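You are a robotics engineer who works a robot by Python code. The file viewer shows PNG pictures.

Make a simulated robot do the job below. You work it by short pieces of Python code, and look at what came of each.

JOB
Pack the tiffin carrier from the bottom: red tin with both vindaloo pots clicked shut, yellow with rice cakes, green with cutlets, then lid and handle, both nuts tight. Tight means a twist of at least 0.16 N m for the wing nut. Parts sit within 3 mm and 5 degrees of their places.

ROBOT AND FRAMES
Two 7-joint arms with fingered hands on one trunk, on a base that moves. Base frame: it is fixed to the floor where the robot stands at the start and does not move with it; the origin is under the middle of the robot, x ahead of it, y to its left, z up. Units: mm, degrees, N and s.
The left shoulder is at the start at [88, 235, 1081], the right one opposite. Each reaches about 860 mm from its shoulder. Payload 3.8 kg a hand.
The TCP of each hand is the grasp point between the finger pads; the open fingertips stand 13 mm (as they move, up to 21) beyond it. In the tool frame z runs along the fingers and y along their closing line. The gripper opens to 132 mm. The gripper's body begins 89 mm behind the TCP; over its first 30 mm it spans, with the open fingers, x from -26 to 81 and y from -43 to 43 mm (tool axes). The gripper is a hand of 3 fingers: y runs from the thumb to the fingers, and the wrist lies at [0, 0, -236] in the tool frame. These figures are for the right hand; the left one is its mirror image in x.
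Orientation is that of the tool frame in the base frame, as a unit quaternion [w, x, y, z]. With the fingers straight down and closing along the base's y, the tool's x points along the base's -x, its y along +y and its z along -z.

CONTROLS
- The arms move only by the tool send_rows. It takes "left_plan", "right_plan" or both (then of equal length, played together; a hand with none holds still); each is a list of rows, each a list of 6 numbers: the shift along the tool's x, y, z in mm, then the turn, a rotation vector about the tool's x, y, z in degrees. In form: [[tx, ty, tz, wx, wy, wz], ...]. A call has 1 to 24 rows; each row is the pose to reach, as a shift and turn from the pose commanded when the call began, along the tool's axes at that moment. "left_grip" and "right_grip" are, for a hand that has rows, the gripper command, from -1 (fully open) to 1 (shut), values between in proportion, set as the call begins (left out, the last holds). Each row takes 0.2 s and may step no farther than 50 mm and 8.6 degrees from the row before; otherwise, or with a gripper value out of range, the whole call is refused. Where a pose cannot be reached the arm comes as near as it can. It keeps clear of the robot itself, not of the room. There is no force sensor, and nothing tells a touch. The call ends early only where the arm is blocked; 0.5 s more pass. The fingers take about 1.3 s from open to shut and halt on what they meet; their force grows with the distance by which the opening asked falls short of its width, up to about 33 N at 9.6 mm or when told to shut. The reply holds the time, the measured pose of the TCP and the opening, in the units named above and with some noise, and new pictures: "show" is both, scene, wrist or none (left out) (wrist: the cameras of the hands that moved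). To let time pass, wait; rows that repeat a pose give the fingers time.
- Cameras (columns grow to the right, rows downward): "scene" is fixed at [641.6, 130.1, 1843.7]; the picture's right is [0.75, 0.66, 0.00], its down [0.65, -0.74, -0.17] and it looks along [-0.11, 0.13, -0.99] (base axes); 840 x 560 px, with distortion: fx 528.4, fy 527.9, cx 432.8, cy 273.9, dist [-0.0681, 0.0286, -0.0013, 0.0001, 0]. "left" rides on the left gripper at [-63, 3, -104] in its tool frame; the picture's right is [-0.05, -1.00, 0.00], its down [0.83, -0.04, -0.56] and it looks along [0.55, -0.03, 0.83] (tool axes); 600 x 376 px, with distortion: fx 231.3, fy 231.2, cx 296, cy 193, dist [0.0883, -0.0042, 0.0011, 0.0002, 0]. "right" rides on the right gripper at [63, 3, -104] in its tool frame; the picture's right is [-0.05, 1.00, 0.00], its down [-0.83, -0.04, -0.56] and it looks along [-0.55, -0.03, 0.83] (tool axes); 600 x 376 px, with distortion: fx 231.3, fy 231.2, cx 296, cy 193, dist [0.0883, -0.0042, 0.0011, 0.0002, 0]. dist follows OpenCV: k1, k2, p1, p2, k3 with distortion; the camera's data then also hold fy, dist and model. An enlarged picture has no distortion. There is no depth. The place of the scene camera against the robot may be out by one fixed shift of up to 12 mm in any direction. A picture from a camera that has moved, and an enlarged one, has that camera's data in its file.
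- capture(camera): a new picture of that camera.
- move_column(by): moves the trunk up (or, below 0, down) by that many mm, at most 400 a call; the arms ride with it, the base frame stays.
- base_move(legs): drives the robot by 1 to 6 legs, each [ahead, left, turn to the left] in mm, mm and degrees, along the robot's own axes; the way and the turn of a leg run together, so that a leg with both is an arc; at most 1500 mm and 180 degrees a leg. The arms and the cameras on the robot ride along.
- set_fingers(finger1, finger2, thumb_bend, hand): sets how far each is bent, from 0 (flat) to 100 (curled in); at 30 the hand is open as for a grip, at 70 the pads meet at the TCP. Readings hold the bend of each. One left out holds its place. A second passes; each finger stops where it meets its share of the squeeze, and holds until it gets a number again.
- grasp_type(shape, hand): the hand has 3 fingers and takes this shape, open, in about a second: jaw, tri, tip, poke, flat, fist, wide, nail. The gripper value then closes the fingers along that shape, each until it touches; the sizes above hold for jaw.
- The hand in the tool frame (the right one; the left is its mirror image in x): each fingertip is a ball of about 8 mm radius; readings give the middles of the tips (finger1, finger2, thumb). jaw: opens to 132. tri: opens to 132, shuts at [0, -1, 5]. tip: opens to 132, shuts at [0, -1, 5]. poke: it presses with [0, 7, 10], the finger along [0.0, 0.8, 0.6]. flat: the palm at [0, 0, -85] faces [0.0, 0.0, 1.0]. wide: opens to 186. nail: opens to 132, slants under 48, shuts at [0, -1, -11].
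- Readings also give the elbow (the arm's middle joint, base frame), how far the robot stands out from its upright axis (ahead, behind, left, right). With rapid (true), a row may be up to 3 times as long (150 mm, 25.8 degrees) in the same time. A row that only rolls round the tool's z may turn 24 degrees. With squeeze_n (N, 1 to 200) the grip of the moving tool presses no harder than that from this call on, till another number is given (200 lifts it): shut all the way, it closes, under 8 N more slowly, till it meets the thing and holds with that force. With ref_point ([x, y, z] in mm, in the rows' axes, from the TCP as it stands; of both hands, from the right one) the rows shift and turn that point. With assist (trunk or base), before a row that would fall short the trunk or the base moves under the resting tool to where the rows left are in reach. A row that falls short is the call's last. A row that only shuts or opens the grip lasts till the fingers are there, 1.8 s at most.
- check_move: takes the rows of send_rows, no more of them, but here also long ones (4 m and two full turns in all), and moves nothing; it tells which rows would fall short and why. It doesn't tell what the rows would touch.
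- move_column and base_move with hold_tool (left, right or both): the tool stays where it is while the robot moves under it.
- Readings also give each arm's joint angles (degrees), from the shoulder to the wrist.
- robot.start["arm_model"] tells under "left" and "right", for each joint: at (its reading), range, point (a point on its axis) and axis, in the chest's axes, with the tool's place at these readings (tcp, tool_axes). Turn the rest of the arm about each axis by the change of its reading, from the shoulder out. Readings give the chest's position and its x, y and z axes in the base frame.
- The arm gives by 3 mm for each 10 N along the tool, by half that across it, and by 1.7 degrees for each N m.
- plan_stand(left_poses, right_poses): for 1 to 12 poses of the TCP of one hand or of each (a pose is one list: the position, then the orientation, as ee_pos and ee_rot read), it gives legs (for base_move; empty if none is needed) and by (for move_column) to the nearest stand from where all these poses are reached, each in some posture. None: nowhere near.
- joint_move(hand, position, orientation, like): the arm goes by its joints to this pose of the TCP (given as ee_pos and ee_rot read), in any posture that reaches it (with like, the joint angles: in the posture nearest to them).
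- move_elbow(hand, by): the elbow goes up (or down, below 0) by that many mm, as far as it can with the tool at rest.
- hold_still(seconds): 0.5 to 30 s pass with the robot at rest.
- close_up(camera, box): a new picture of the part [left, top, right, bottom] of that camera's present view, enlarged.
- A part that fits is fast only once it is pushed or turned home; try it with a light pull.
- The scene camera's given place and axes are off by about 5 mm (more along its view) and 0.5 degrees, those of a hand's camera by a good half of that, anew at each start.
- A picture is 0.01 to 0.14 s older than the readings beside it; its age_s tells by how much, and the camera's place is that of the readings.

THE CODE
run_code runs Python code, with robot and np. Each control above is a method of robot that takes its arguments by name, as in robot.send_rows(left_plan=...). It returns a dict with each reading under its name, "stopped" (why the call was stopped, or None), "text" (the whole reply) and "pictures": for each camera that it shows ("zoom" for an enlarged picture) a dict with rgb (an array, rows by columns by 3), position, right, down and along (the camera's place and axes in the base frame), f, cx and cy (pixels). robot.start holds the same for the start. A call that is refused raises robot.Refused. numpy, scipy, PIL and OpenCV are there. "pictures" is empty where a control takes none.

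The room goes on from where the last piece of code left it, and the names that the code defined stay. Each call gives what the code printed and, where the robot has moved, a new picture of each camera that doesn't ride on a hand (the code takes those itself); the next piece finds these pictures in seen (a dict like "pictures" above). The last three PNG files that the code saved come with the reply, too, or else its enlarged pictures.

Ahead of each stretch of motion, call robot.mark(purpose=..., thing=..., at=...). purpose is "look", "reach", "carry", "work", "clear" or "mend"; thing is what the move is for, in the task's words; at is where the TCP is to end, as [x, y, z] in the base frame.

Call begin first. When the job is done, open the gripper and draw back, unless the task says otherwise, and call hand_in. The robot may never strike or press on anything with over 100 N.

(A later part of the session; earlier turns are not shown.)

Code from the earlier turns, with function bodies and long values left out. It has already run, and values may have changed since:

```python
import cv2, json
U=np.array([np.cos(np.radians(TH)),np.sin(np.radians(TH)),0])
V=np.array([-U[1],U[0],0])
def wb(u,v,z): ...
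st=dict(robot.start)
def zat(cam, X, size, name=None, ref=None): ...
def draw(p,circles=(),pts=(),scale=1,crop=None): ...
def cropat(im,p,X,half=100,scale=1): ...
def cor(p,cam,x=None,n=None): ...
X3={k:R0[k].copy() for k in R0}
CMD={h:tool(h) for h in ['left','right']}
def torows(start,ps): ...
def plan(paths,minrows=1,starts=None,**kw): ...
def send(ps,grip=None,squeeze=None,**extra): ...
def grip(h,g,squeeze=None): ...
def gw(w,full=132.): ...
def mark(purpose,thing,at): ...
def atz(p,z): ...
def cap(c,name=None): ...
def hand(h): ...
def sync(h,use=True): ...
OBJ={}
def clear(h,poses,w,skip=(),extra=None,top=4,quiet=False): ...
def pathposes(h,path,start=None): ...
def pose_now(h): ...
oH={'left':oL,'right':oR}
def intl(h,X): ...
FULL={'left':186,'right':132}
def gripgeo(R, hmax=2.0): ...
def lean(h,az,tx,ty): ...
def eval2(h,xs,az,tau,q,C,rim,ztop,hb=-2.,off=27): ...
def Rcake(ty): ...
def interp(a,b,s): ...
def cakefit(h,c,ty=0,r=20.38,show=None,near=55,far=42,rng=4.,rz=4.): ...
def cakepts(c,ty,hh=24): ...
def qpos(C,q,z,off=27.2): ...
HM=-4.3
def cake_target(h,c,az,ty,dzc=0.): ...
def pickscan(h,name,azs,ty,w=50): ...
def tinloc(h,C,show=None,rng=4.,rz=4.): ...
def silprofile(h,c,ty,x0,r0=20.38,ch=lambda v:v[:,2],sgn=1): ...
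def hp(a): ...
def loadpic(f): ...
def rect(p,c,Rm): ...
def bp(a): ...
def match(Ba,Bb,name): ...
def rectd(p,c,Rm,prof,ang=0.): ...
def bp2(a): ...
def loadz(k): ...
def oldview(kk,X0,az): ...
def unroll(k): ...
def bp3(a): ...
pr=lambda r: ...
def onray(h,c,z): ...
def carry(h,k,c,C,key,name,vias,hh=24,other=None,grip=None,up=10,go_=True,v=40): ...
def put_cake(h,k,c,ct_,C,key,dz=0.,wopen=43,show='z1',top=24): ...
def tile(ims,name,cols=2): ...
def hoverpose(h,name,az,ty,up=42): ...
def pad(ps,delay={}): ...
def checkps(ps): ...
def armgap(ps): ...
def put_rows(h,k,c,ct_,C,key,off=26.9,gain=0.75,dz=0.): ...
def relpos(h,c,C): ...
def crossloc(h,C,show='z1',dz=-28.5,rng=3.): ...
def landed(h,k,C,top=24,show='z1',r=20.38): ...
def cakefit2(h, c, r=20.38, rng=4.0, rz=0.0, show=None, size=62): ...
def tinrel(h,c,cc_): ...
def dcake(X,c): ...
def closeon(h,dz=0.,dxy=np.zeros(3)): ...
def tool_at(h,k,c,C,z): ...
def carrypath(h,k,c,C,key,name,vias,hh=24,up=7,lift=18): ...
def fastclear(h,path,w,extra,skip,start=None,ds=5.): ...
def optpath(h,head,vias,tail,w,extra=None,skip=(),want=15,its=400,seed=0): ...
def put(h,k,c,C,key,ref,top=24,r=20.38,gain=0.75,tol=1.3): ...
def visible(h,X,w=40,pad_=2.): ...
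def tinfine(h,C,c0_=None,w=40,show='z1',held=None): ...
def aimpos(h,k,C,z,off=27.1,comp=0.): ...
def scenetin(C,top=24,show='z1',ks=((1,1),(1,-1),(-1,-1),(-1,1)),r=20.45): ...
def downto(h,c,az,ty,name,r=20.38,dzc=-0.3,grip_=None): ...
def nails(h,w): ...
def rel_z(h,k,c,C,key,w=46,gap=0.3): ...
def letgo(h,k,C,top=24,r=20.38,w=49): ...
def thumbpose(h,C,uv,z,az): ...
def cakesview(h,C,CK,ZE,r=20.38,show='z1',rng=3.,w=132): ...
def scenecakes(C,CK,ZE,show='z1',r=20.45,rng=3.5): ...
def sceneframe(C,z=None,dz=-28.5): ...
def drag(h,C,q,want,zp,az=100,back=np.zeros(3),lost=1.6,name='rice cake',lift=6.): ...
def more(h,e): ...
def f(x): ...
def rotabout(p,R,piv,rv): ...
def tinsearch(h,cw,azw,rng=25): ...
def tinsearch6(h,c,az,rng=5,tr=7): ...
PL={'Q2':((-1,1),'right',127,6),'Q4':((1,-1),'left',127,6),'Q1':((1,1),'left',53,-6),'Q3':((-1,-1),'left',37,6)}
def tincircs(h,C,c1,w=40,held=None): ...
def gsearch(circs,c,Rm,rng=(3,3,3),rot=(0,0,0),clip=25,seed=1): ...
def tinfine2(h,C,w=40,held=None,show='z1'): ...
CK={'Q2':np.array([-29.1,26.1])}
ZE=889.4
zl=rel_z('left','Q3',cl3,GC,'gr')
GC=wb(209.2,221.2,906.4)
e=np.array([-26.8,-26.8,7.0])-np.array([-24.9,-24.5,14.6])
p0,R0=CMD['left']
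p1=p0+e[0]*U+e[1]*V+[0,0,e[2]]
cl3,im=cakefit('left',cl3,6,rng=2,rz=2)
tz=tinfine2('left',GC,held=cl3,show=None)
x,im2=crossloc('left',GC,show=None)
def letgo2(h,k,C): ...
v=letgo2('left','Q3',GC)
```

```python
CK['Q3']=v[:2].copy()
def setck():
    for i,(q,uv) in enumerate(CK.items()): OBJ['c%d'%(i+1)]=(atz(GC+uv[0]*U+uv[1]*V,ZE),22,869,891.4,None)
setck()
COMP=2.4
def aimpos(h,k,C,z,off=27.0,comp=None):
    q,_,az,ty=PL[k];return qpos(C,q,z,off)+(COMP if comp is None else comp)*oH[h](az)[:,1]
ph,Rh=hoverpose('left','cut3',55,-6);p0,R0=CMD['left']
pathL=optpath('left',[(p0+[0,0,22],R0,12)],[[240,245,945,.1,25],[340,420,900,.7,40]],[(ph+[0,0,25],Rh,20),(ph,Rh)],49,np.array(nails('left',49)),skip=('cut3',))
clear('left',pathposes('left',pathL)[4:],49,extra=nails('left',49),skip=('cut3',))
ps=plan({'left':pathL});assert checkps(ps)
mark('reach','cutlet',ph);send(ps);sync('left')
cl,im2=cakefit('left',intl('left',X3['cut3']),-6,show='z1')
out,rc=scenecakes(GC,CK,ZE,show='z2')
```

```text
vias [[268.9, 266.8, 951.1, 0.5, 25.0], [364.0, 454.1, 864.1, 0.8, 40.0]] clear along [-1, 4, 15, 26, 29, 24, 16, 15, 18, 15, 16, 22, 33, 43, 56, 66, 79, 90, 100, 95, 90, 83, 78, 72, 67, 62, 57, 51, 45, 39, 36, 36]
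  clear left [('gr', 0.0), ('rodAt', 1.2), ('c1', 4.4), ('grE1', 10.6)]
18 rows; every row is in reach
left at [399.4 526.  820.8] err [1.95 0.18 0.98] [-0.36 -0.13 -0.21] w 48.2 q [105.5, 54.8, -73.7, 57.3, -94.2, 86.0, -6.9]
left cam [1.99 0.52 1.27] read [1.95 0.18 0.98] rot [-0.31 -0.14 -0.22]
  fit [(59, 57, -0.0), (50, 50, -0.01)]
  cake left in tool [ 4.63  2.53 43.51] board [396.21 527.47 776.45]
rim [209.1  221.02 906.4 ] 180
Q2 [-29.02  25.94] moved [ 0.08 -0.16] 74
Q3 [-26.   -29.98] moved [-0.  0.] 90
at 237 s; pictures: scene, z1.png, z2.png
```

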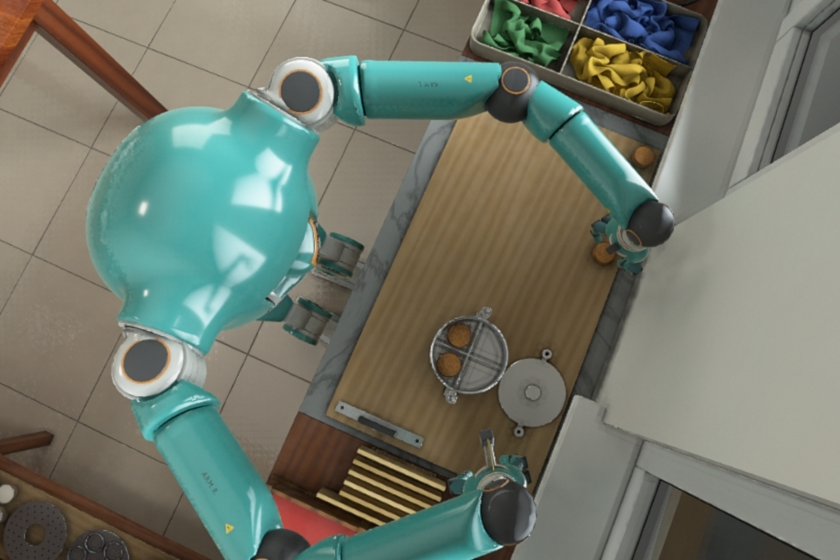

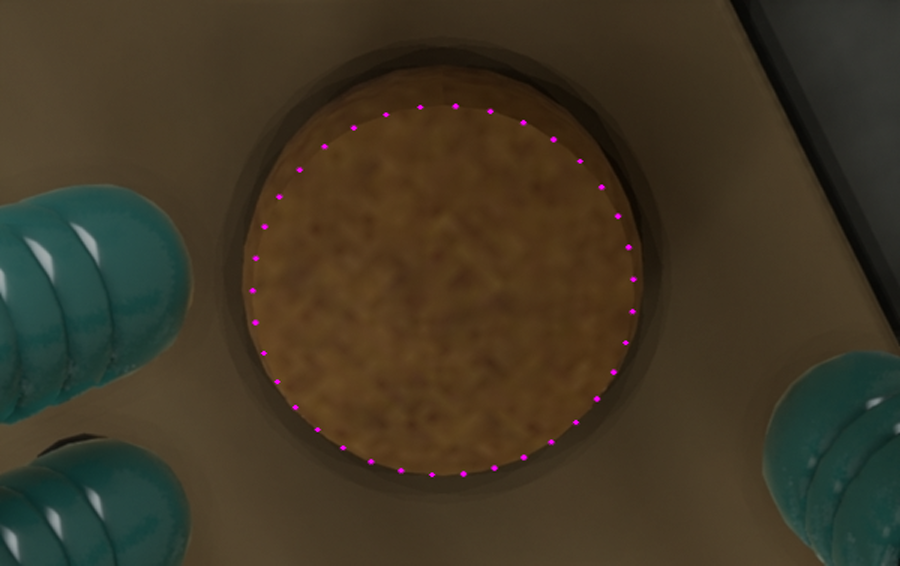

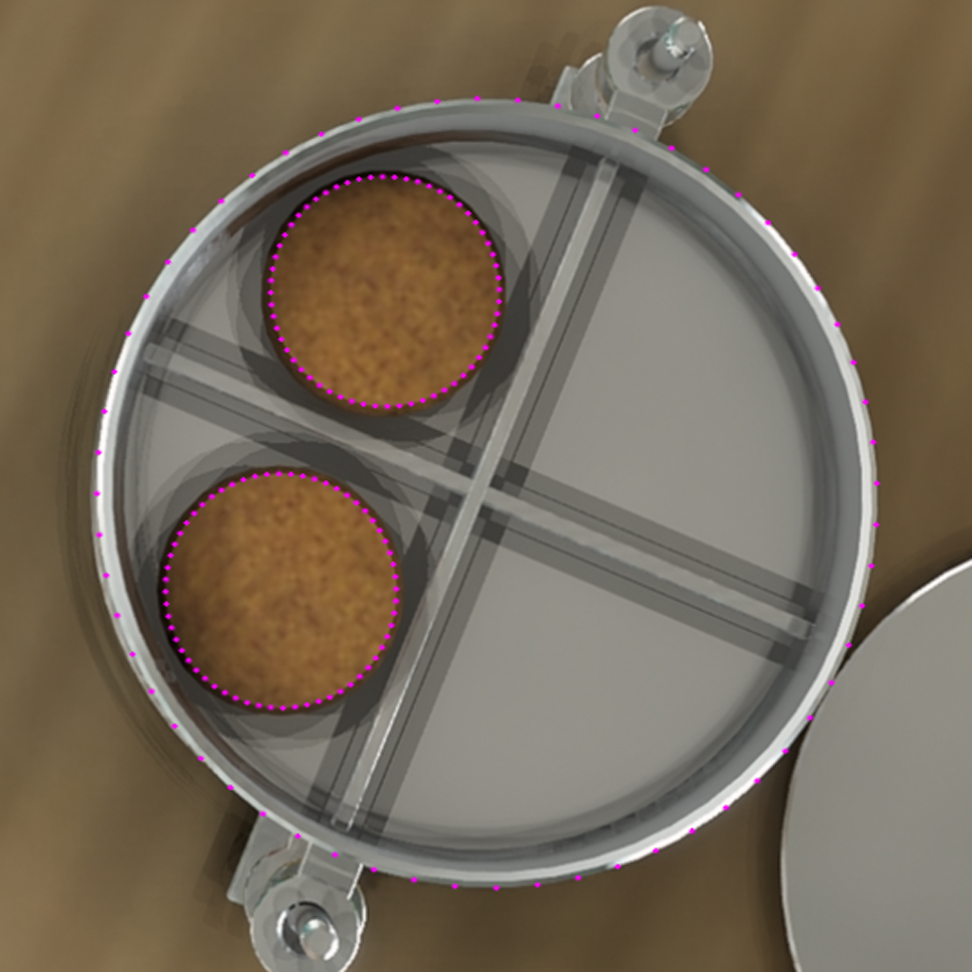

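```python
CK.update(out);GC=atz(rc,906.4);OBJ['gr']=(GC,68,864,906.4,65.3);setck()
zs=[cor(zat('scene',GC,230),'scene') for i in range(3)];zsc=dict(zs[0]);zsc['rgb']=np.mean([q['rgb'] for q in zs],0).astype(np.uint8)
ims=[]
for k in ('rodAt','rodBt'):
    z=cor(zat('scene',X3[k],40),'scene');ims.append(cv2.resize(cropat(draw(z,[(X3[k],3.05),(X3[k],2.0)]),z,X3[k],70),None,fx=5,fy=5,interpolation=cv2.INTER_CUBIC))
tile(ims,'z1',2)
cl1,cg=downto('left',cl,55,-6,'cut3',dzc=-0.3)
```

```text
clear left [('board', 3.5), ('nut2', 33.4), ('wall', 35.4), ('sillL', 40.5)]
left at [396.  525.3 775.8] err [ 0.28 -1.19  0.62] [-0.36 -0.13 -0.21] w 48.2 q [101.7, 53.1, -74.4, 56.5, -95.5, 81.6, -6.5]
left cam [ 0.7  -1.01  1.89] read [ 0.28 -1.19  0.62] rot [-0.3  -0.13 -0.2 ]
  fit [(60, 60, -0.01), (50, 50, -0.01)]
  cake left in tool [-1.77  1.41 -1.7 ] board [395.95 528.18 777.51]
  want [-0.58  0.99 -0.52]
at 239 s; pictures: scene, z1.png, z2.png
```

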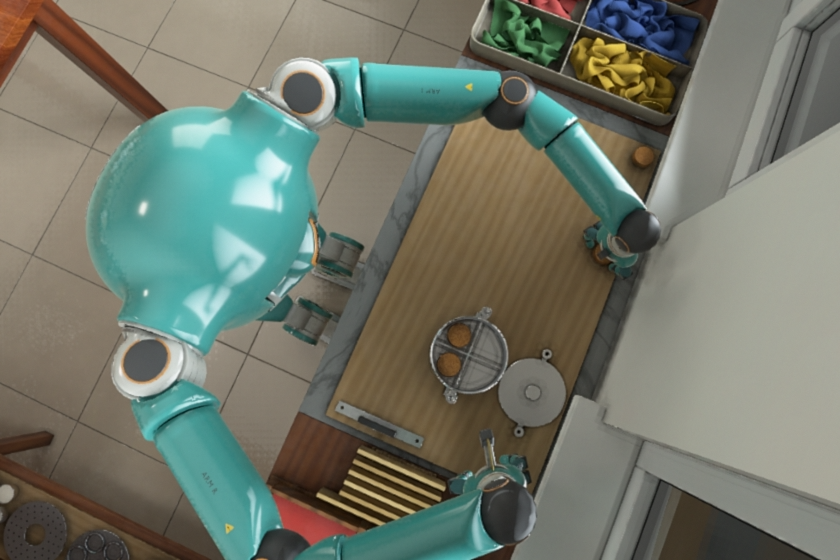

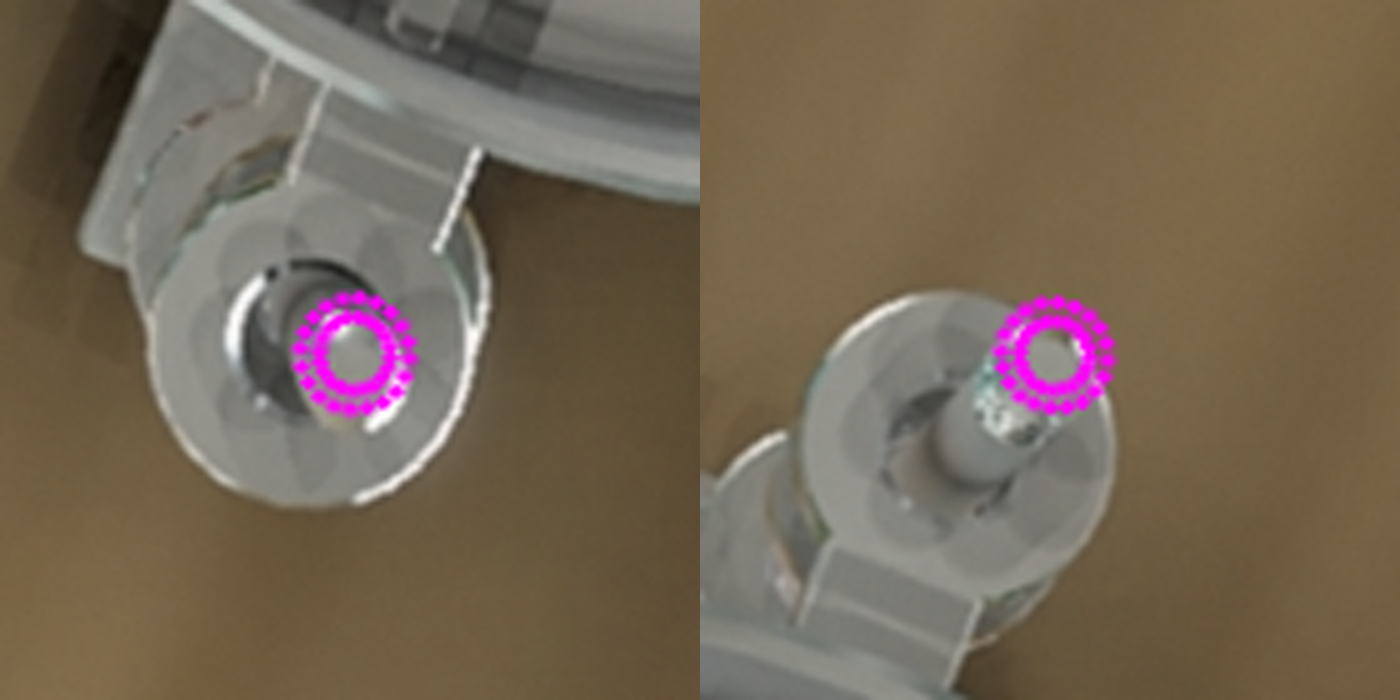

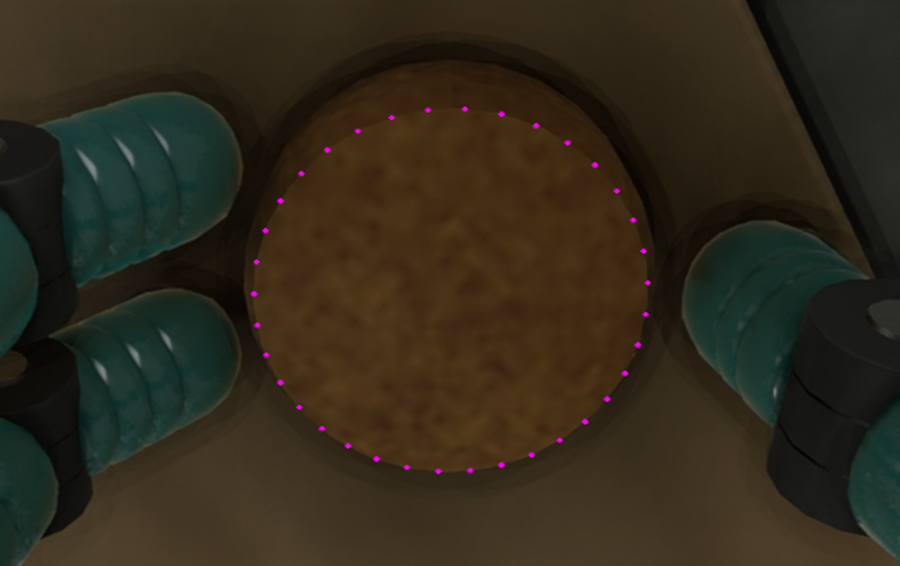

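```python
closeon('left');sync('left',False);cl2,i3=cakefit('left',cl1,-6,rng=3,rz=3,show='z1')
for az in (45,49,53,57,61):
    PL['Q1']=((1,1),'left',az,-6);z=rel_z('left','Q1',cl2,GC,'gr');p,R=tool_at('left','Q1',cl2,GC,z);print(az,z-GC[2],end=' ');clear('left',[(p+[0,0,d],R) for d in range(0,40,4)],49,extra=nails('left',49))
```

```text
left at [396.  525.3 775.8] err [ 0.16 -1.11  0.57] [-0.29 -0.1  -0.16] w 35.9 q [101.7, 53.2, -74.4, 56.6, -95.5, 81.6, -6.5]
left clock 239.7 w 35.9 bend [58.0, 59.0, 60.0] [[-11.8, 27.2, 5.7], [12.3, 26.8, 5.0], [1.0, -26.2, 4.5]]
left cam [ 0.53 -0.85  1.94] read [ 0.16 -1.11  0.57] rot [-0.23 -0.11 -0.15]
  fit [(60, 59, -0.0), (50, 50, 0.0)]
  cake left in tool [-1.78  1.2  -1.83] board [396.12 527.61 778.23]
45 17.0   clear left [('gr', 0.4), ('rodBt', 4.5), ('c1', 11.9), ('grE2', 15.5)]
49 8.25   clear left [('gr', -0.4), ('c1', 2.9), ('rodBt', 6.6), ('grE2', 11.6)]
53 6.25   clear left [('gr', 0.2), ('c1', 0.7), ('rodBt', 9.6), ('grE2', 11.5)]
57 6.25   clear left [('gr', 0.7), ('c1', 0.7), ('rodBt', 12.8), ('grE2', 12.9)]
61 7.0   clear left [('gr', -0.2), ('c1', 1.5), ('grE2', 14.8), ('rodBt', 15.8)]
at 240 s; pictures: scene, z1.png
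```

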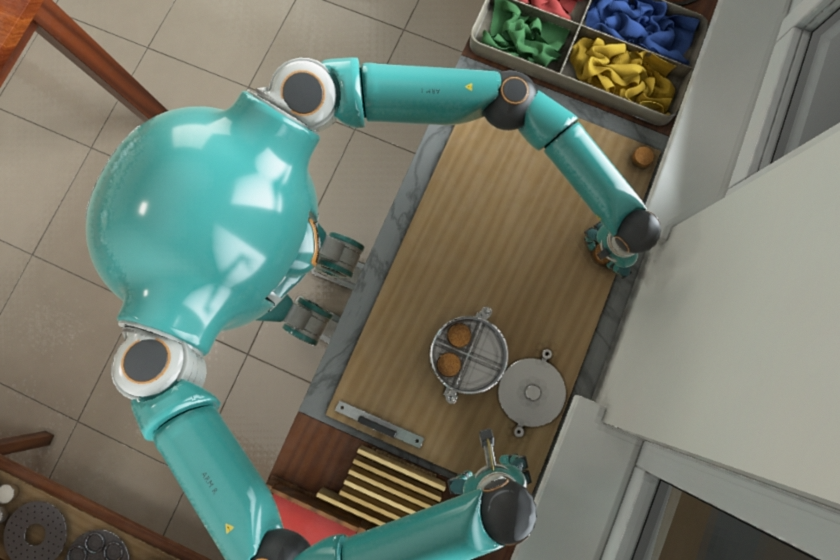

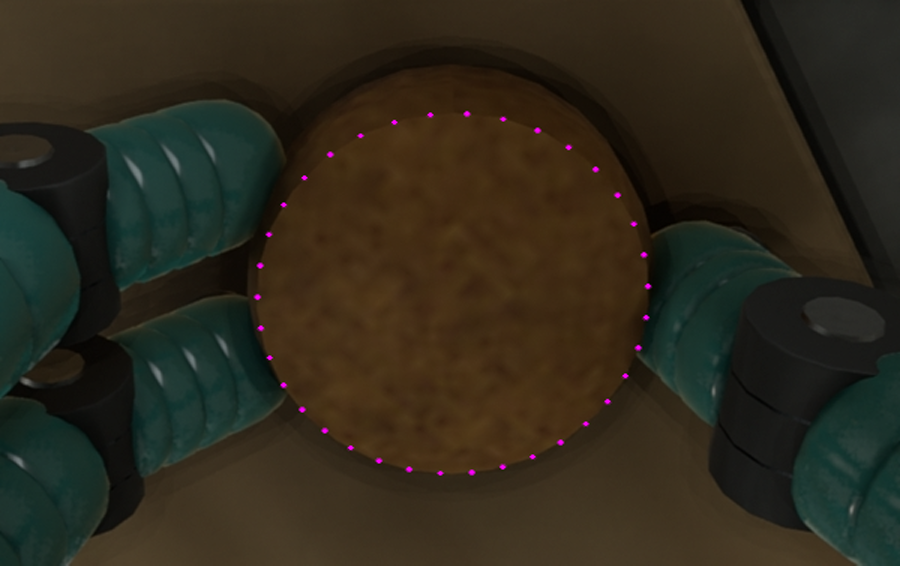

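```python
PL['Q1']=((1,1),'left',56,-6)
pathL=carrypath('left','Q1',cl2,GC,'gr','cut3',[[360,450,890,.3,40],[285,290,950,.8,25]],hh=22,up=7)
ps=plan({'left':pathL});print(armgap(pad({**ps,'right':[CMD['right']]})));assert checkps(ps)
mark('carry','cutlet',pathL[-1][0]);send(ps);hand('left');sync('left');OBJ.pop('cut3')
cl3,im=cakefit('left',cl2,-6,rng=2,rz=2);tz=tinfine2('left',GC,held=cl3,show='z2');print('rel',tinrel('left',cl3,tz))
d=aimpos('left','Q1',GC,GC[2])-GC;print('want',d@U,d@V,rel_z('left','Q1',cl3,GC,'gr')-GC[2])
tile([im,cap('left')['rgb']],'z1',2)
```

```text
vias [[352.1, 422.6, 879.8, 0.5, 40.0], [265.9, 254.8, 958.2, 1.1, 25.0]] clear along [33, 34, 40, 44, 49, 54, 59, 63, 68, 73, 78, 84, 90, 96, 100, 88, 76, 62, 51, 41, 30, 23, 19, 22, 25, 20, 15, 10, 6]
  clear left [('gr', 5.7), ('c1', 12.3), ('rodBt', 12.5), ('grE2', 18.3), ('nut2', 33.3)]
[342. 339. 330. 310. 280. 249. 218. 180. 144. 115.  93.  80.  74.  71.  70.  71.  73.]
17 rows; every row is in reach
left at [234.9 247.9 916.8] err [ 0.3   0.82 -0.84] [ 0.07  0.16 -0.11] w 35.9 q [119.1, 37.5, -70.9, 87.2, -88.1, 99.6, 43.6]
left clock 243.5 w 35.9 bend [58.0, 59.0, 60.0] [[-11.8, 27.2, 5.7], [11.9, 25.7, 5.8], [1.0, -26.2, 4.5]]
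left cam [1.12 0.42 1.48] read [ 0.3   0.82 -0.84] rot [ 0.03  0.12 -0.14]
  fit [(45, 38, 0.01), (49, 49, -0.0)]
  cake left in tool [-1.8   1.07 -1.92] board [234.81 249.29 919.99]
  search [-0.7   0.15  0.03 -0.24 -0.26  0.36] -4.16
  fit [(21, 18, 0.1), (29, 29, -0.05), (30, 30, 0.07), (26, 22, -0.0), (30, 29, -0.04), (30, 30, 0.05), (29, 16, -0.05), (11, 0, -0.61), (44, 36, 0.02), (42, 40, 0.07)]
  tin in tool [36.57  6.6   7.68] board shift [0.24 0.63 0.05]
rel [25.46 27.64 13.54]
want 25.160780026789308 28.190749488695698 6.25
at 243 s; pictures: scene, z2.png, z1.png
```

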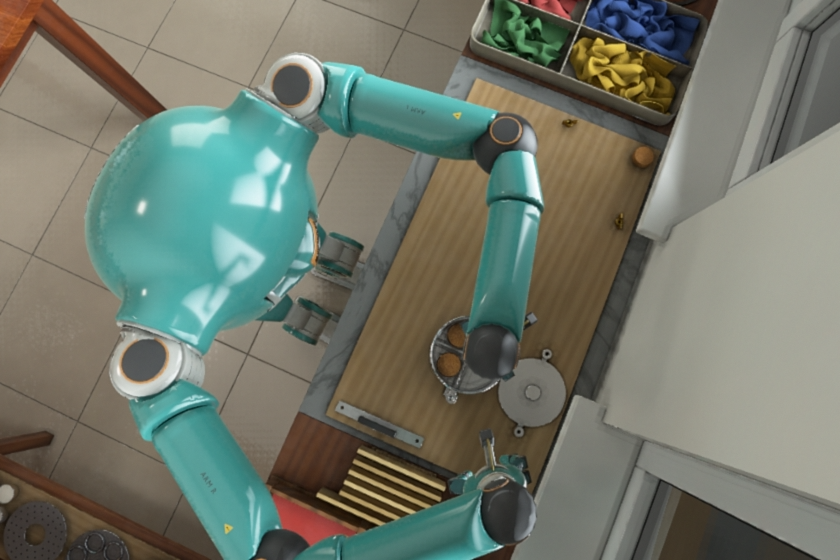

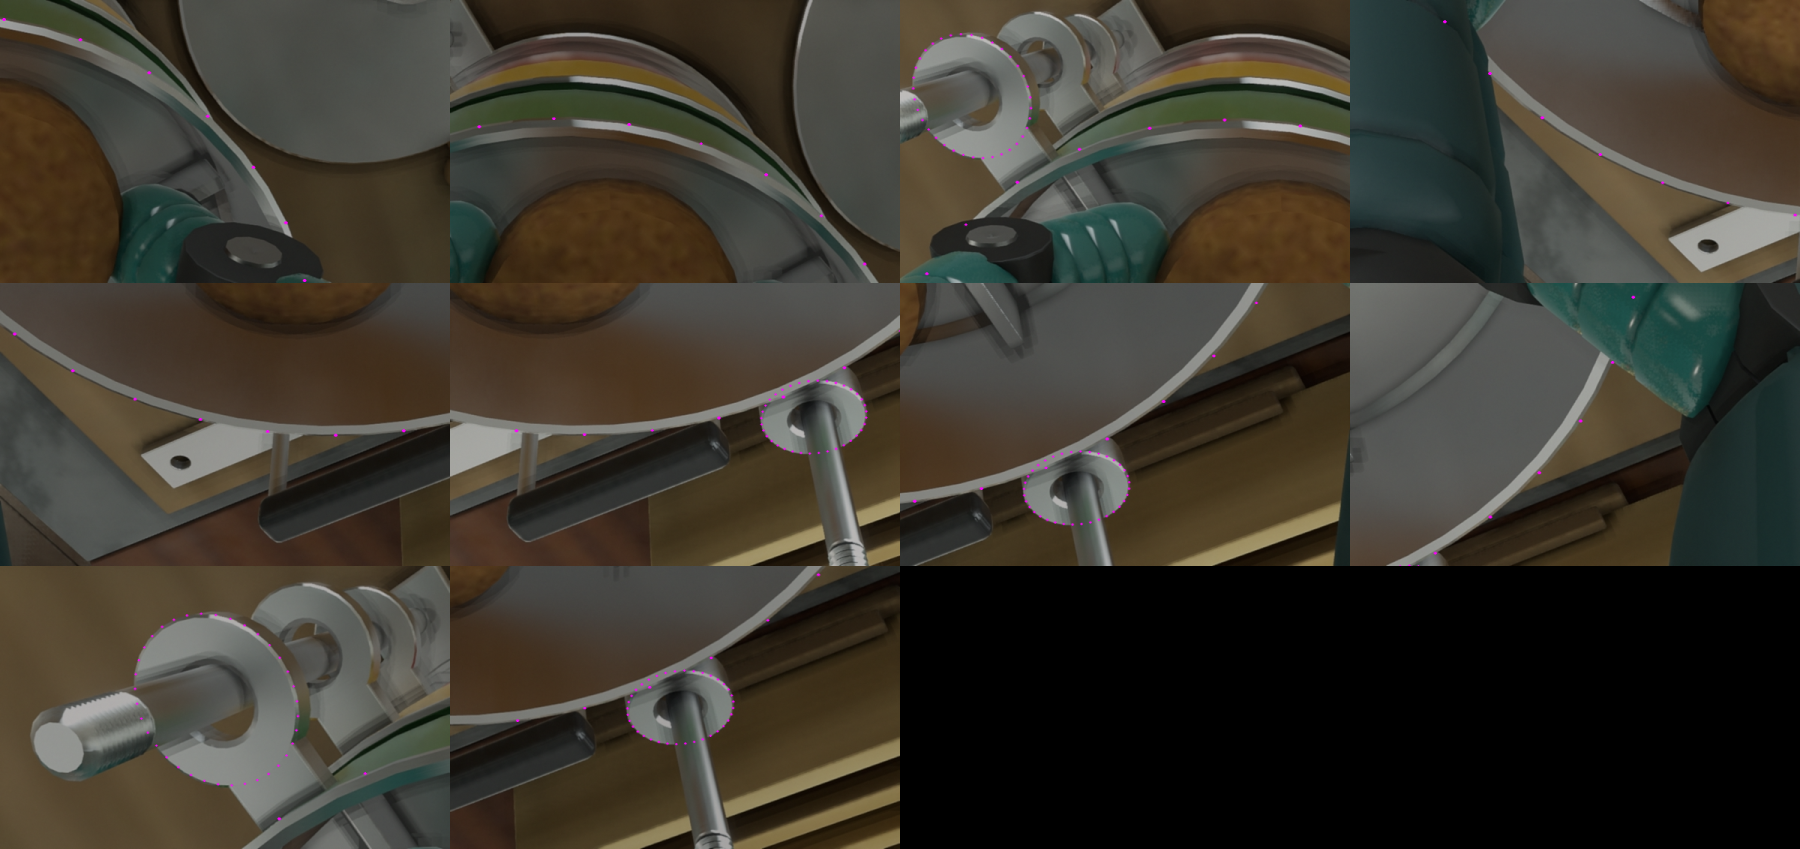

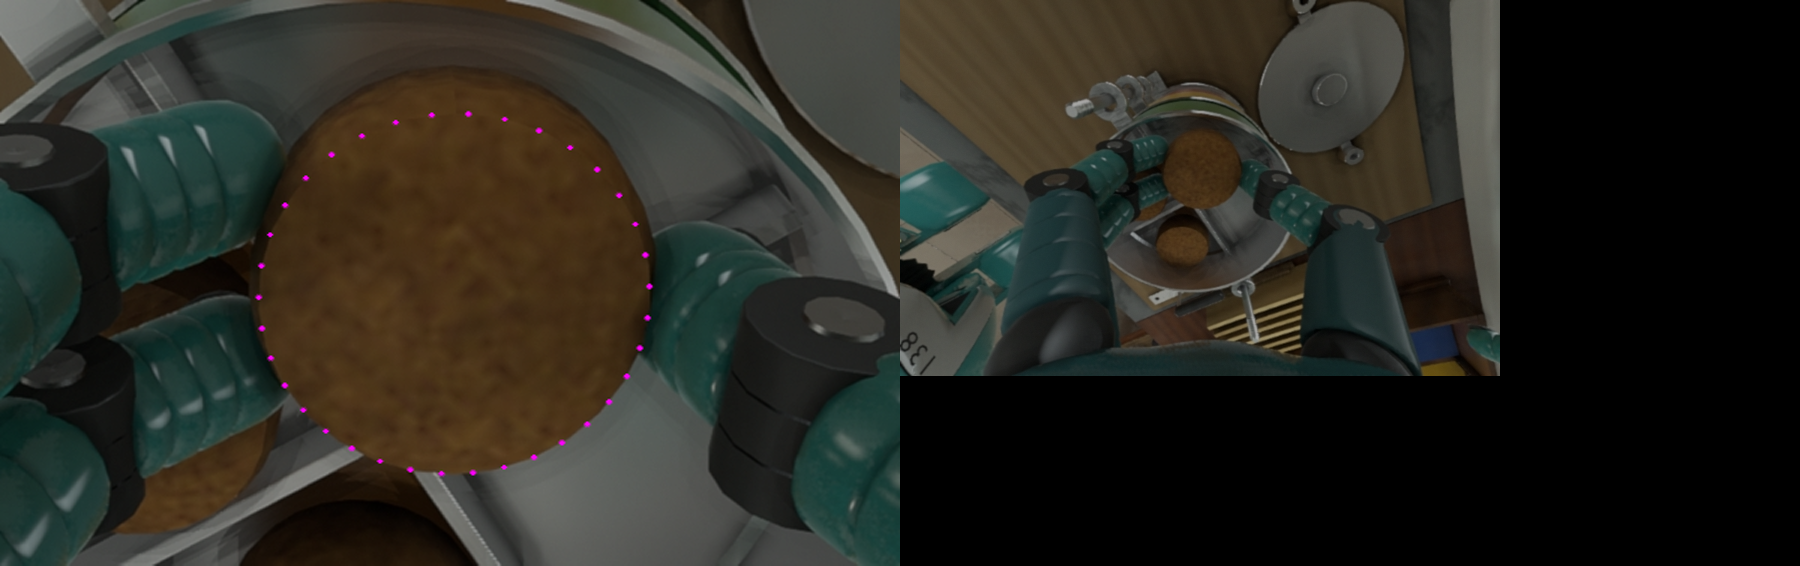

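```python
p0,R0=CMD['left'];p1=p0+0.3*V+[0,0,-7.2]
mark('carry','cutlet',p1);send({'left':[((p0+p1)/2,R0),(p1,R0)]});sync('left')
tz=tinfine2('left',GC,held=cl3,show=None);rel=tinrel('left',cl3,tz);print('rel',rel)
if np.hypot(rel[0]-25.2,rel[1]-28.2)<1.5: v=letgo2('left','Q1',GC)
```

```text
left at [234.5 246.1 909.7] err [ 0.45 -1.34 -0.95] [ 0.    0.22 -0.16] w 35.9 q [118.4, 37.4, -71.3, 87.5, -88.7, 98.9, 43.7]
left cam [ 0.15  0.08 -0.43] read [ 0.45 -1.34 -0.95] rot [-0.01  0.18 -0.19]
  search [-0.65  0.14 -0.72 -0.17 -0.16  0.31] -4.16
  fit [(19, 15, 0.13), (29, 29, -0.05), (30, 30, 0.07), (22, 18, -0.03), (29, 29, -0.04), (30, 30, 0.1), (30, 21, -0.02), (21, 0, -0.59), (46, 38, 0.03), (43, 42, 0.05)]
  tin in tool [35.65  6.5  -0.37] board shift [0.16 0.54 0.74]
rel [25.37 27.61  5.4 ]
left at [233.9 247.9 909.9] err [-0.84  0.24 -0.81] [ 0.07  0.09 -0.12] w 48.0 q [118.4, 37.4, -71.3, 87.5, -88.7, 99.0, 43.7]
left clock 245.3 w 48.0 bend [55.0, 56.0, 56.0] [[-12.4, 32.0, 5.8], [12.8, 31.2, 5.5], [0.3, -32.3, 3.5]]
left cam [ 0.25  0.2  -0.  ] read [-0.84  0.24 -0.81] rot [ 0.04  0.07 -0.14]
  search [-0.72  0.52 -0.23 -0.19 -0.19  0.31] -4.17
  fit [(17, 13, 0.14), (29, 29, -0.05), (30, 30, 0.05), (26, 23, 0.0), (29, 29, -0.07), (30, 30, 0.06), (30, 22, -0.01), (24, 0, -0.56), (47, 39, 0.04), (44, 40, 0.05)]
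  tin in tool [35.8   6.61  0.2 ] board shift [-0.11  0.84  0.23]
  fit [(60, 60, -0.0), (48, 45, 0.01)]
  cake left in tool [ 0.03  2.5  20.96] board [233.58 250.78 889.72]
LANDED [ 24.59  28.92 -16.92]
at 245 s; pictures: scene, z1.png
```

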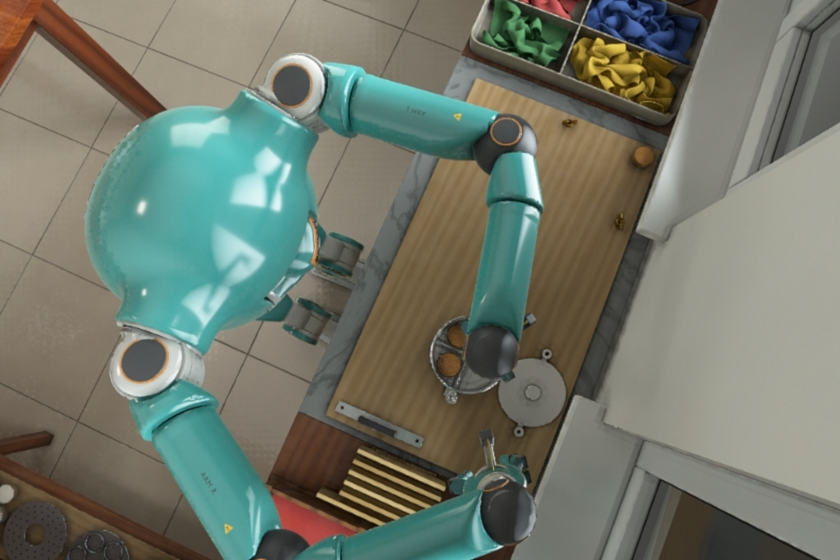

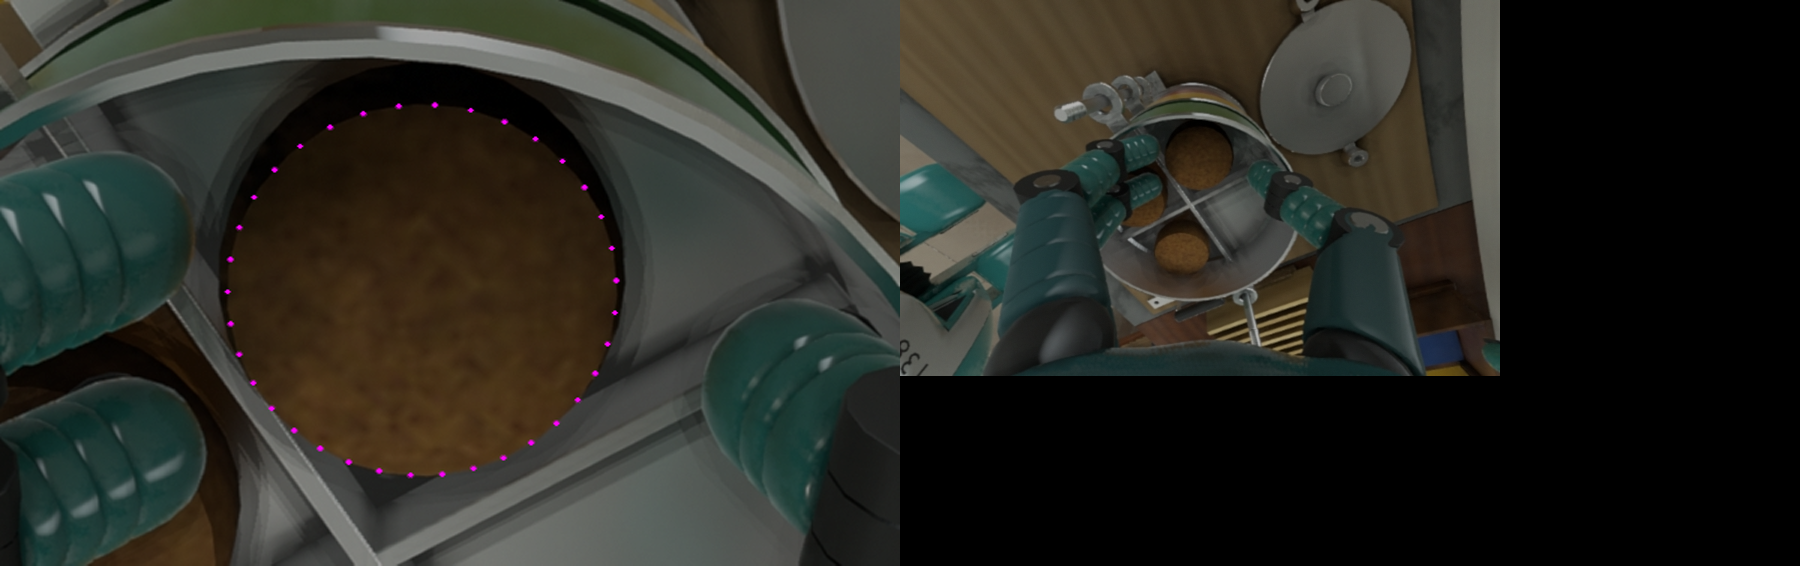

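```python
CK['Q1']=v[:2].copy();setck();COMP=0.
ph,Rh=hoverpose('left','cut4',180,6,up=48);p0,R0=CMD['left']
pathL=optpath('left',[(p0+[0,0,24],R0,12)],[[275,320,950,.1,30],[370,690,890,.9,50]],[(ph+[0,0,25],Rh,20),(ph,Rh)],49,np.array(nails('left',49)),skip=('cut4',))
clear('left',pathposes('left',pathL)[4:],49,extra=nails('left',49),skip=('cut4',))
ps=plan({'left':pathL});assert checkps(ps)
mark('reach','cutlet',ph);send(ps);sync('left')
cl,im2=cakefit('left',intl('left',X3['cut4']),6,show=None);tile([im2,cap('left')['rgb']],'z1',2)
out,rc=scenecakes(GC,CK,ZE,show='z2')
```

```text
vias [[265.5, 268.3, 961.0, 0.4, 30.0], [356.2, 665.7, 876.9, 0.4, 50.0]] clear along [1, 6, 14, 19, 22, 20, 16, 15, 20, 26, 37, 50, 64, 78, 93, 108, 116, 112, 108, 105, 101, 92, 84, 78, 73, 68, 64, 60, 55, 49, 45, 39, 35, 32, 28, 26, 20, 11, 9]
  clear left [('gr', 2.3), ('c1', 3.5), ('sillL', 9.1), ('c3', 10.4)]
30 rows; left hand would fall short: row 23, 24 (row 23: the arm is stretched; short by 12.0 mm and 3.0 degrees; the last pose is in reach with the trunk moved by -50.0 mm; with assist the robot looks for a place from which the rows are in reach)
Traceback (most recent call last):
  File "code214", line 6, in <module>
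    ps=plan({'left':pathL});assert checkps(ps)
                                   ~~~~~~~^^^^
AssertionError
at 245 s; pictures: scene
```

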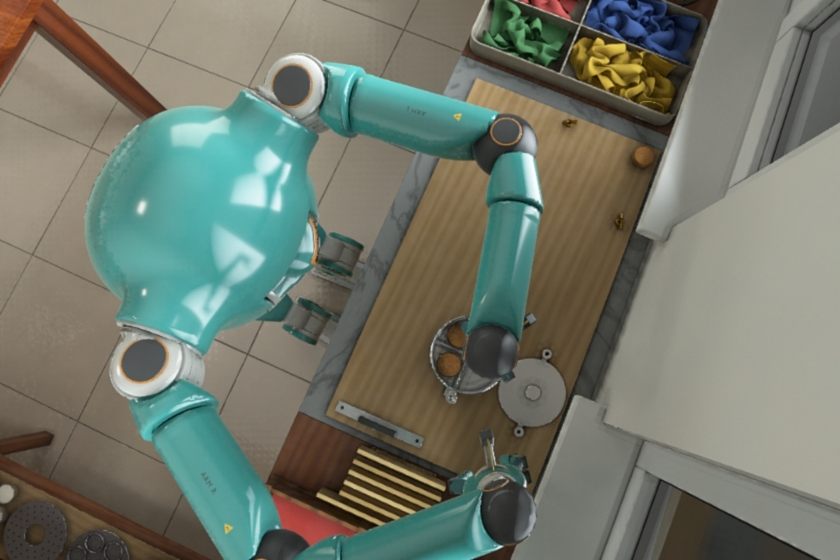

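```python
print({k:st[k] for k in st if 'chest' in k or 'column' in k or 'trunk' in k})
def reachtest(h,poses):
    r=robot.check_move(**{h+'_plan':torows(CMD[h],poses)});return r['text'].split('\n')[0]
for az,ty in ((180,6),(180,9),(180,12),(0,-6),(0,-9),(0,-12),(170,6),(190,6),(10,-6)):
    ph,Rh=hoverpose('left','cut4',az,ty,up=48);pg,_=hoverpose('left','cut4',az,ty,up=0)
    mid=[(wb(300,400,950),interp(CMD['left'],(ph,Rh),.4)[1]),(wb(350,650,890),interp(CMD['left'],(ph,Rh),.8)[1])]
    print(az,ty,reachtest('left',mid+[(ph,Rh),(pg,Rh)])[:330])
```

```text
{'trunk travel left (down, up)': [-374.0, 108.0], 'chest position': [235.8, 77.8, 1074.1], 'chest axes': [[0.8561, 0.2532, -0.4505], [-0.2836, 0.9589, 0.0], [0.432, 0.1278, 0.8928]]}
180 6 left hand would fall short: row 3, 4 (row 3: the arm is stretched; short by 11.0 mm and 2.0 degrees; the last pose is in reach with the trunk moved by -50.0 mm; with assist the robot looks for a place from which the rows are in reach)
180 9 every row is in reach
180 12 every row is in reach
0 -6 left hand would fall short: row 3, 4 (row 3: the arm is stretched; short by 7.0 mm and 0.0 degrees; the last pose is in reach with the trunk moved by -50.0 mm; with assist the robot looks for a place from which the rows are in reach)
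0 -9 every row is in reach
0 -12 every row is in reach
170 6 left hand would fall short: row 3, 4 (row 3: the arm is stretched; short by 16.0 mm and 2.0 degrees; the last pose is in reach with the trunk moved by -50.0 mm; with assist the robot looks for a place from which the rows are in reach)
190 6 left hand would fall short: row 3, 4 (row 3: the arm is stretched; short by 5.0 mm and 1.0 degrees; the last pose is in reach with the trunk moved by -50.0 mm; with assist the robot looks for a place from which the rows are in reach)
10 -6 left hand would fall short: row 3, 4 (row 3: the arm is stretched; short by 5.0 mm and 0.0 degrees; the last pose is in reach with the trunk moved by -50.0 mm; with assist the robot looks for a place from which the rows are in reach)
at 245 s; pictures: scene
```

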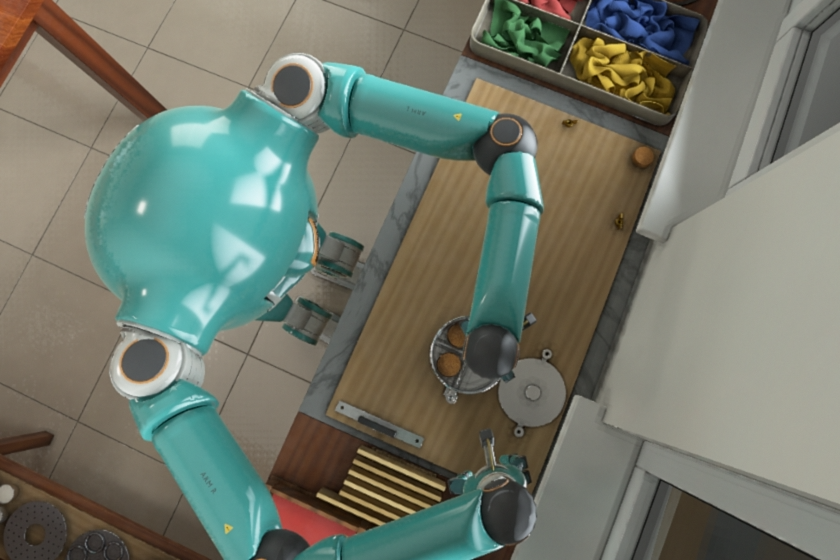

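```python
for ty in (8,9,10,11):
    print('ty',ty);pickscan('left','cut4',[180,185,190],ty)
    c=gripgeo(lean('left',127,0,ty),HM)[1]+[0,0,-.8]
    for az in (120,127,133):
        PL['Q4']=((1,-1),'left',az,ty);z=rel_z('left','Q4',c,GC,'gr');p,R=tool_at('left','Q4',c,GC,z);print('  ',az,z-GC[2],end=' ');clear('left',[(p+[0,0,d],R) for d in range(0,40,4)],49,extra=nails('left',49))
    ph,Rh=hoverpose('left','cut4',185,ty,up=48);pg,_=hoverpose('left','cut4',185,ty,up=0)
    mid=[(wb(300,400,950),interp(CMD['left'],(ph,Rh),.4)[1]),(wb(350,650,890),interp(CMD['left'],(ph,Rh),.8)[1])]
    print(reachtest('left',mid+[(ph,Rh),(pg,Rh),(pg+5*U+5*V,Rh)])[:130])
```

```text
ty 8
180 [('board', 5.3), ('sillL', 9.2), ('bin', 19.0), ('nut2', 84.1)]
185 [('board', 5.3), ('sillL', 5.8), ('bin', 19.8), ('nut2', 82.6)]
190 [('sillL', 2.2), ('board', 5.3), ('bin', 21.0), ('nut2', 81.3)]
   120 8.5   clear left [('gr', -0.5), ('c2', 2.7), ('rodAt', 10.5), ('grE1', 11.5)]
   127 6.5   clear left [('gr', 0.6), ('c2', 0.7), ('rodAt', 5.9), ('grE1', 8.9)]
   133 15.5   clear left [('gr', 0.3), ('rodAt', 2.2), ('c2', 9.7), ('grE1', 13.4)]
left hand would fall short: row 5 (row 5: the arm is stretched; short by 7.0 mm and 0.0 degrees; the last pose is in reach with th
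ty 9
180 [('board', 4.9), ('sillL', 9.2), ('bin', 19.0), ('nut2', 84.0)]
185 [('board', 4.9), ('sillL', 6.1), ('bin', 19.9), ('nut2', 82.5)]
190 [('sillL', 2.4), ('board', 4.9), ('bin', 21.2), ('nut2', 81.1)]
   120 8.75   clear left [('gr', -0.5), ('c2', 2.5), ('rodAt', 10.8), ('grE1', 11.5)]
   127 7.0   clear left [('c2', 0.7), ('gr', 0.9), ('rodAt', 6.3), ('grE1', 9.3)]
   133 15.75   clear left [('gr', 0.4), ('rodAt', 2.6), ('c2', 9.5), ('grE1', 13.5)]
left hand would fall short: row 5 (row 5: the arm is stretched; short by 4.0 mm and 0.0 degrees; the last pose is in reach with th
ty 10
180 [('board', 4.5), ('sillL', 9.2), ('bin', 19.0), ('nut2', 84.0)]
185 [('board', 4.5), ('sillL', 6.4), ('bin', 19.9), ('nut2', 82.4)]
190 [('sillL', 2.7), ('board', 4.5), ('bin', 21.3), ('nut2', 80.9)]
   120 9.0   clear left [('gr', -0.4), ('c2', 2.3), ('rodAt', 11.0), ('grE1', 11.4)]
   127 7.25   clear left [('c2', 0.5), ('gr', 0.9), ('rodAt', 6.6), ('grE1', 9.4)]
   133 16.0   clear left [('gr', 0.4), ('rodAt', 3.0), ('c2', 9.3), ('grE1', 13.6)]
every row is in reach
ty 11
180 [('board', 4.1), ('sillL', 9.3), ('bin', 19.0), ('nut2', 83.9)]
185 [('board', 4.1), ('sillL', 6.5), ('bin', 20.0), ('nut2', 82.2)]
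190 [('sillL', 3.0), ('board', 4.1), ('bin', 21.5), ('nut2', 80.7)]
   120 9.0   clear left [('gr', -0.5), ('c2', 1.9), ('grE1', 11.3), ('rodAt', 11.3)]
   127 7.75   clear left [('c2', 0.6), ('gr', 1.1), ('rodAt', 6.8), ('grE1', 9.8)]
   133 16.0   clear left [('gr', 0.4), ('rodAt', 3.3), ('c2', 8.9), ('grE1', 13.6)]
every row is in reach
at 245 s; pictures: scene
```

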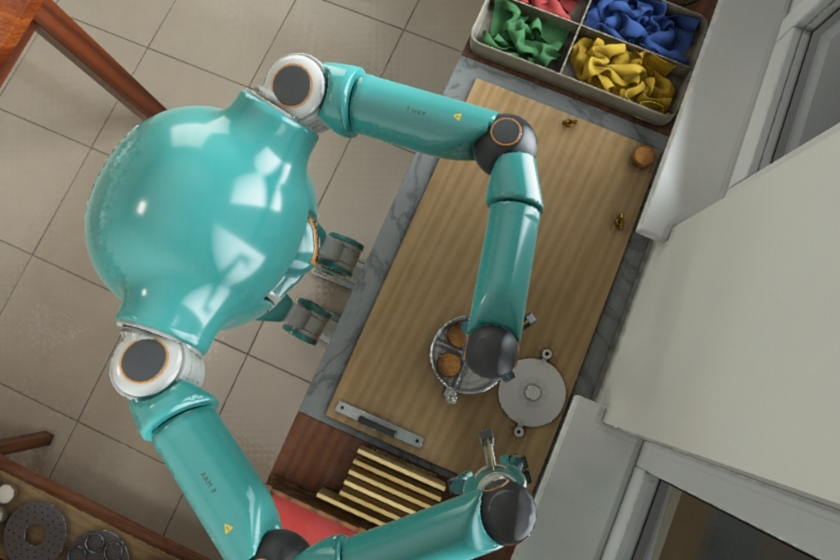

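```python
PL['Q4']=((1,-1),'left',126,10)
ph,Rh=hoverpose('left','cut4',181,10,up=48);p0,R0=CMD['left']
pathL=optpath('left',[(p0+[0,0,24],R0,12)],[[266,270,960,.1,30],[356,665,880,.9,50]],[(ph+[0,0,25]-6*U,Rh,20),(ph,Rh)],49,np.array(nails('left',49)),skip=('cut4',),its=1)
clear('left',pathposes('left',pathL)[4:],49,extra=nails('left',49),skip=('cut4',))
ps=plan({'left':pathL});assert checkps(ps)
mark('reach','cutlet',ph);send(ps);sync('left');print(st['chest position'])
cl,im2=cakefit('left',intl('left',X3['cut4']),10,show=None);tile([im2,cap('left')['rgb']],'z1',2)
out,rc=scenecakes(GC,CK,ZE,show='z2')
```

```text
vias [[266.0, 270.0, 960.0, 0.1, 30.0], [356.0, 665.0, 880.0, 0.9, 50.0]] clear along [1, 6, 10, 11, 15, 18, 15, 14, 20, 31, 42, 55, 67, 80, 93, 106, 120, 119, 118, 113, 104, 97, 93, 89, 86, 82, 80, 76, 73, 68, 64, 58, 49, 43, 35, 28, 19, 12, 9]
  clear left [('gr', 2.3), ('c1', 3.5), ('sillL', 8.7), ('rodBt', 9.5)]
24 rows; every row is in reach
left at [404.2 763.1 824. ] err [ 0.1  -0.01 -0.94] [ 0.05 -0.   -0.19] w 48.0 q [98.4, 63.9, -67.5, 28.0, -87.1, 78.0, 78.8]
left cam [-0.78 -0.86  0.34] read [ 0.1  -0.01 -0.94] rot [ 0.01  0.05 -0.17]
[236.0, 76.9, 1076.8]
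  fit [(60, 60, -0.0), (50, 49, 0.0)]
  cake left in tool [-6.95  0.1  46.86] board [405.12 762.87 777.49]
rim [209.11 221.02 906.4 ] 185
Q2 [-29.02  25.94] moved [-0.   -0.01] 75
Q3 [-26.01 -29.99] moved [-0.01 -0.01] 90
Q1 [24.45 28.98] moved [-0.14  0.06] 75
at 251 s; pictures: scene, z1.png, z2.png
```

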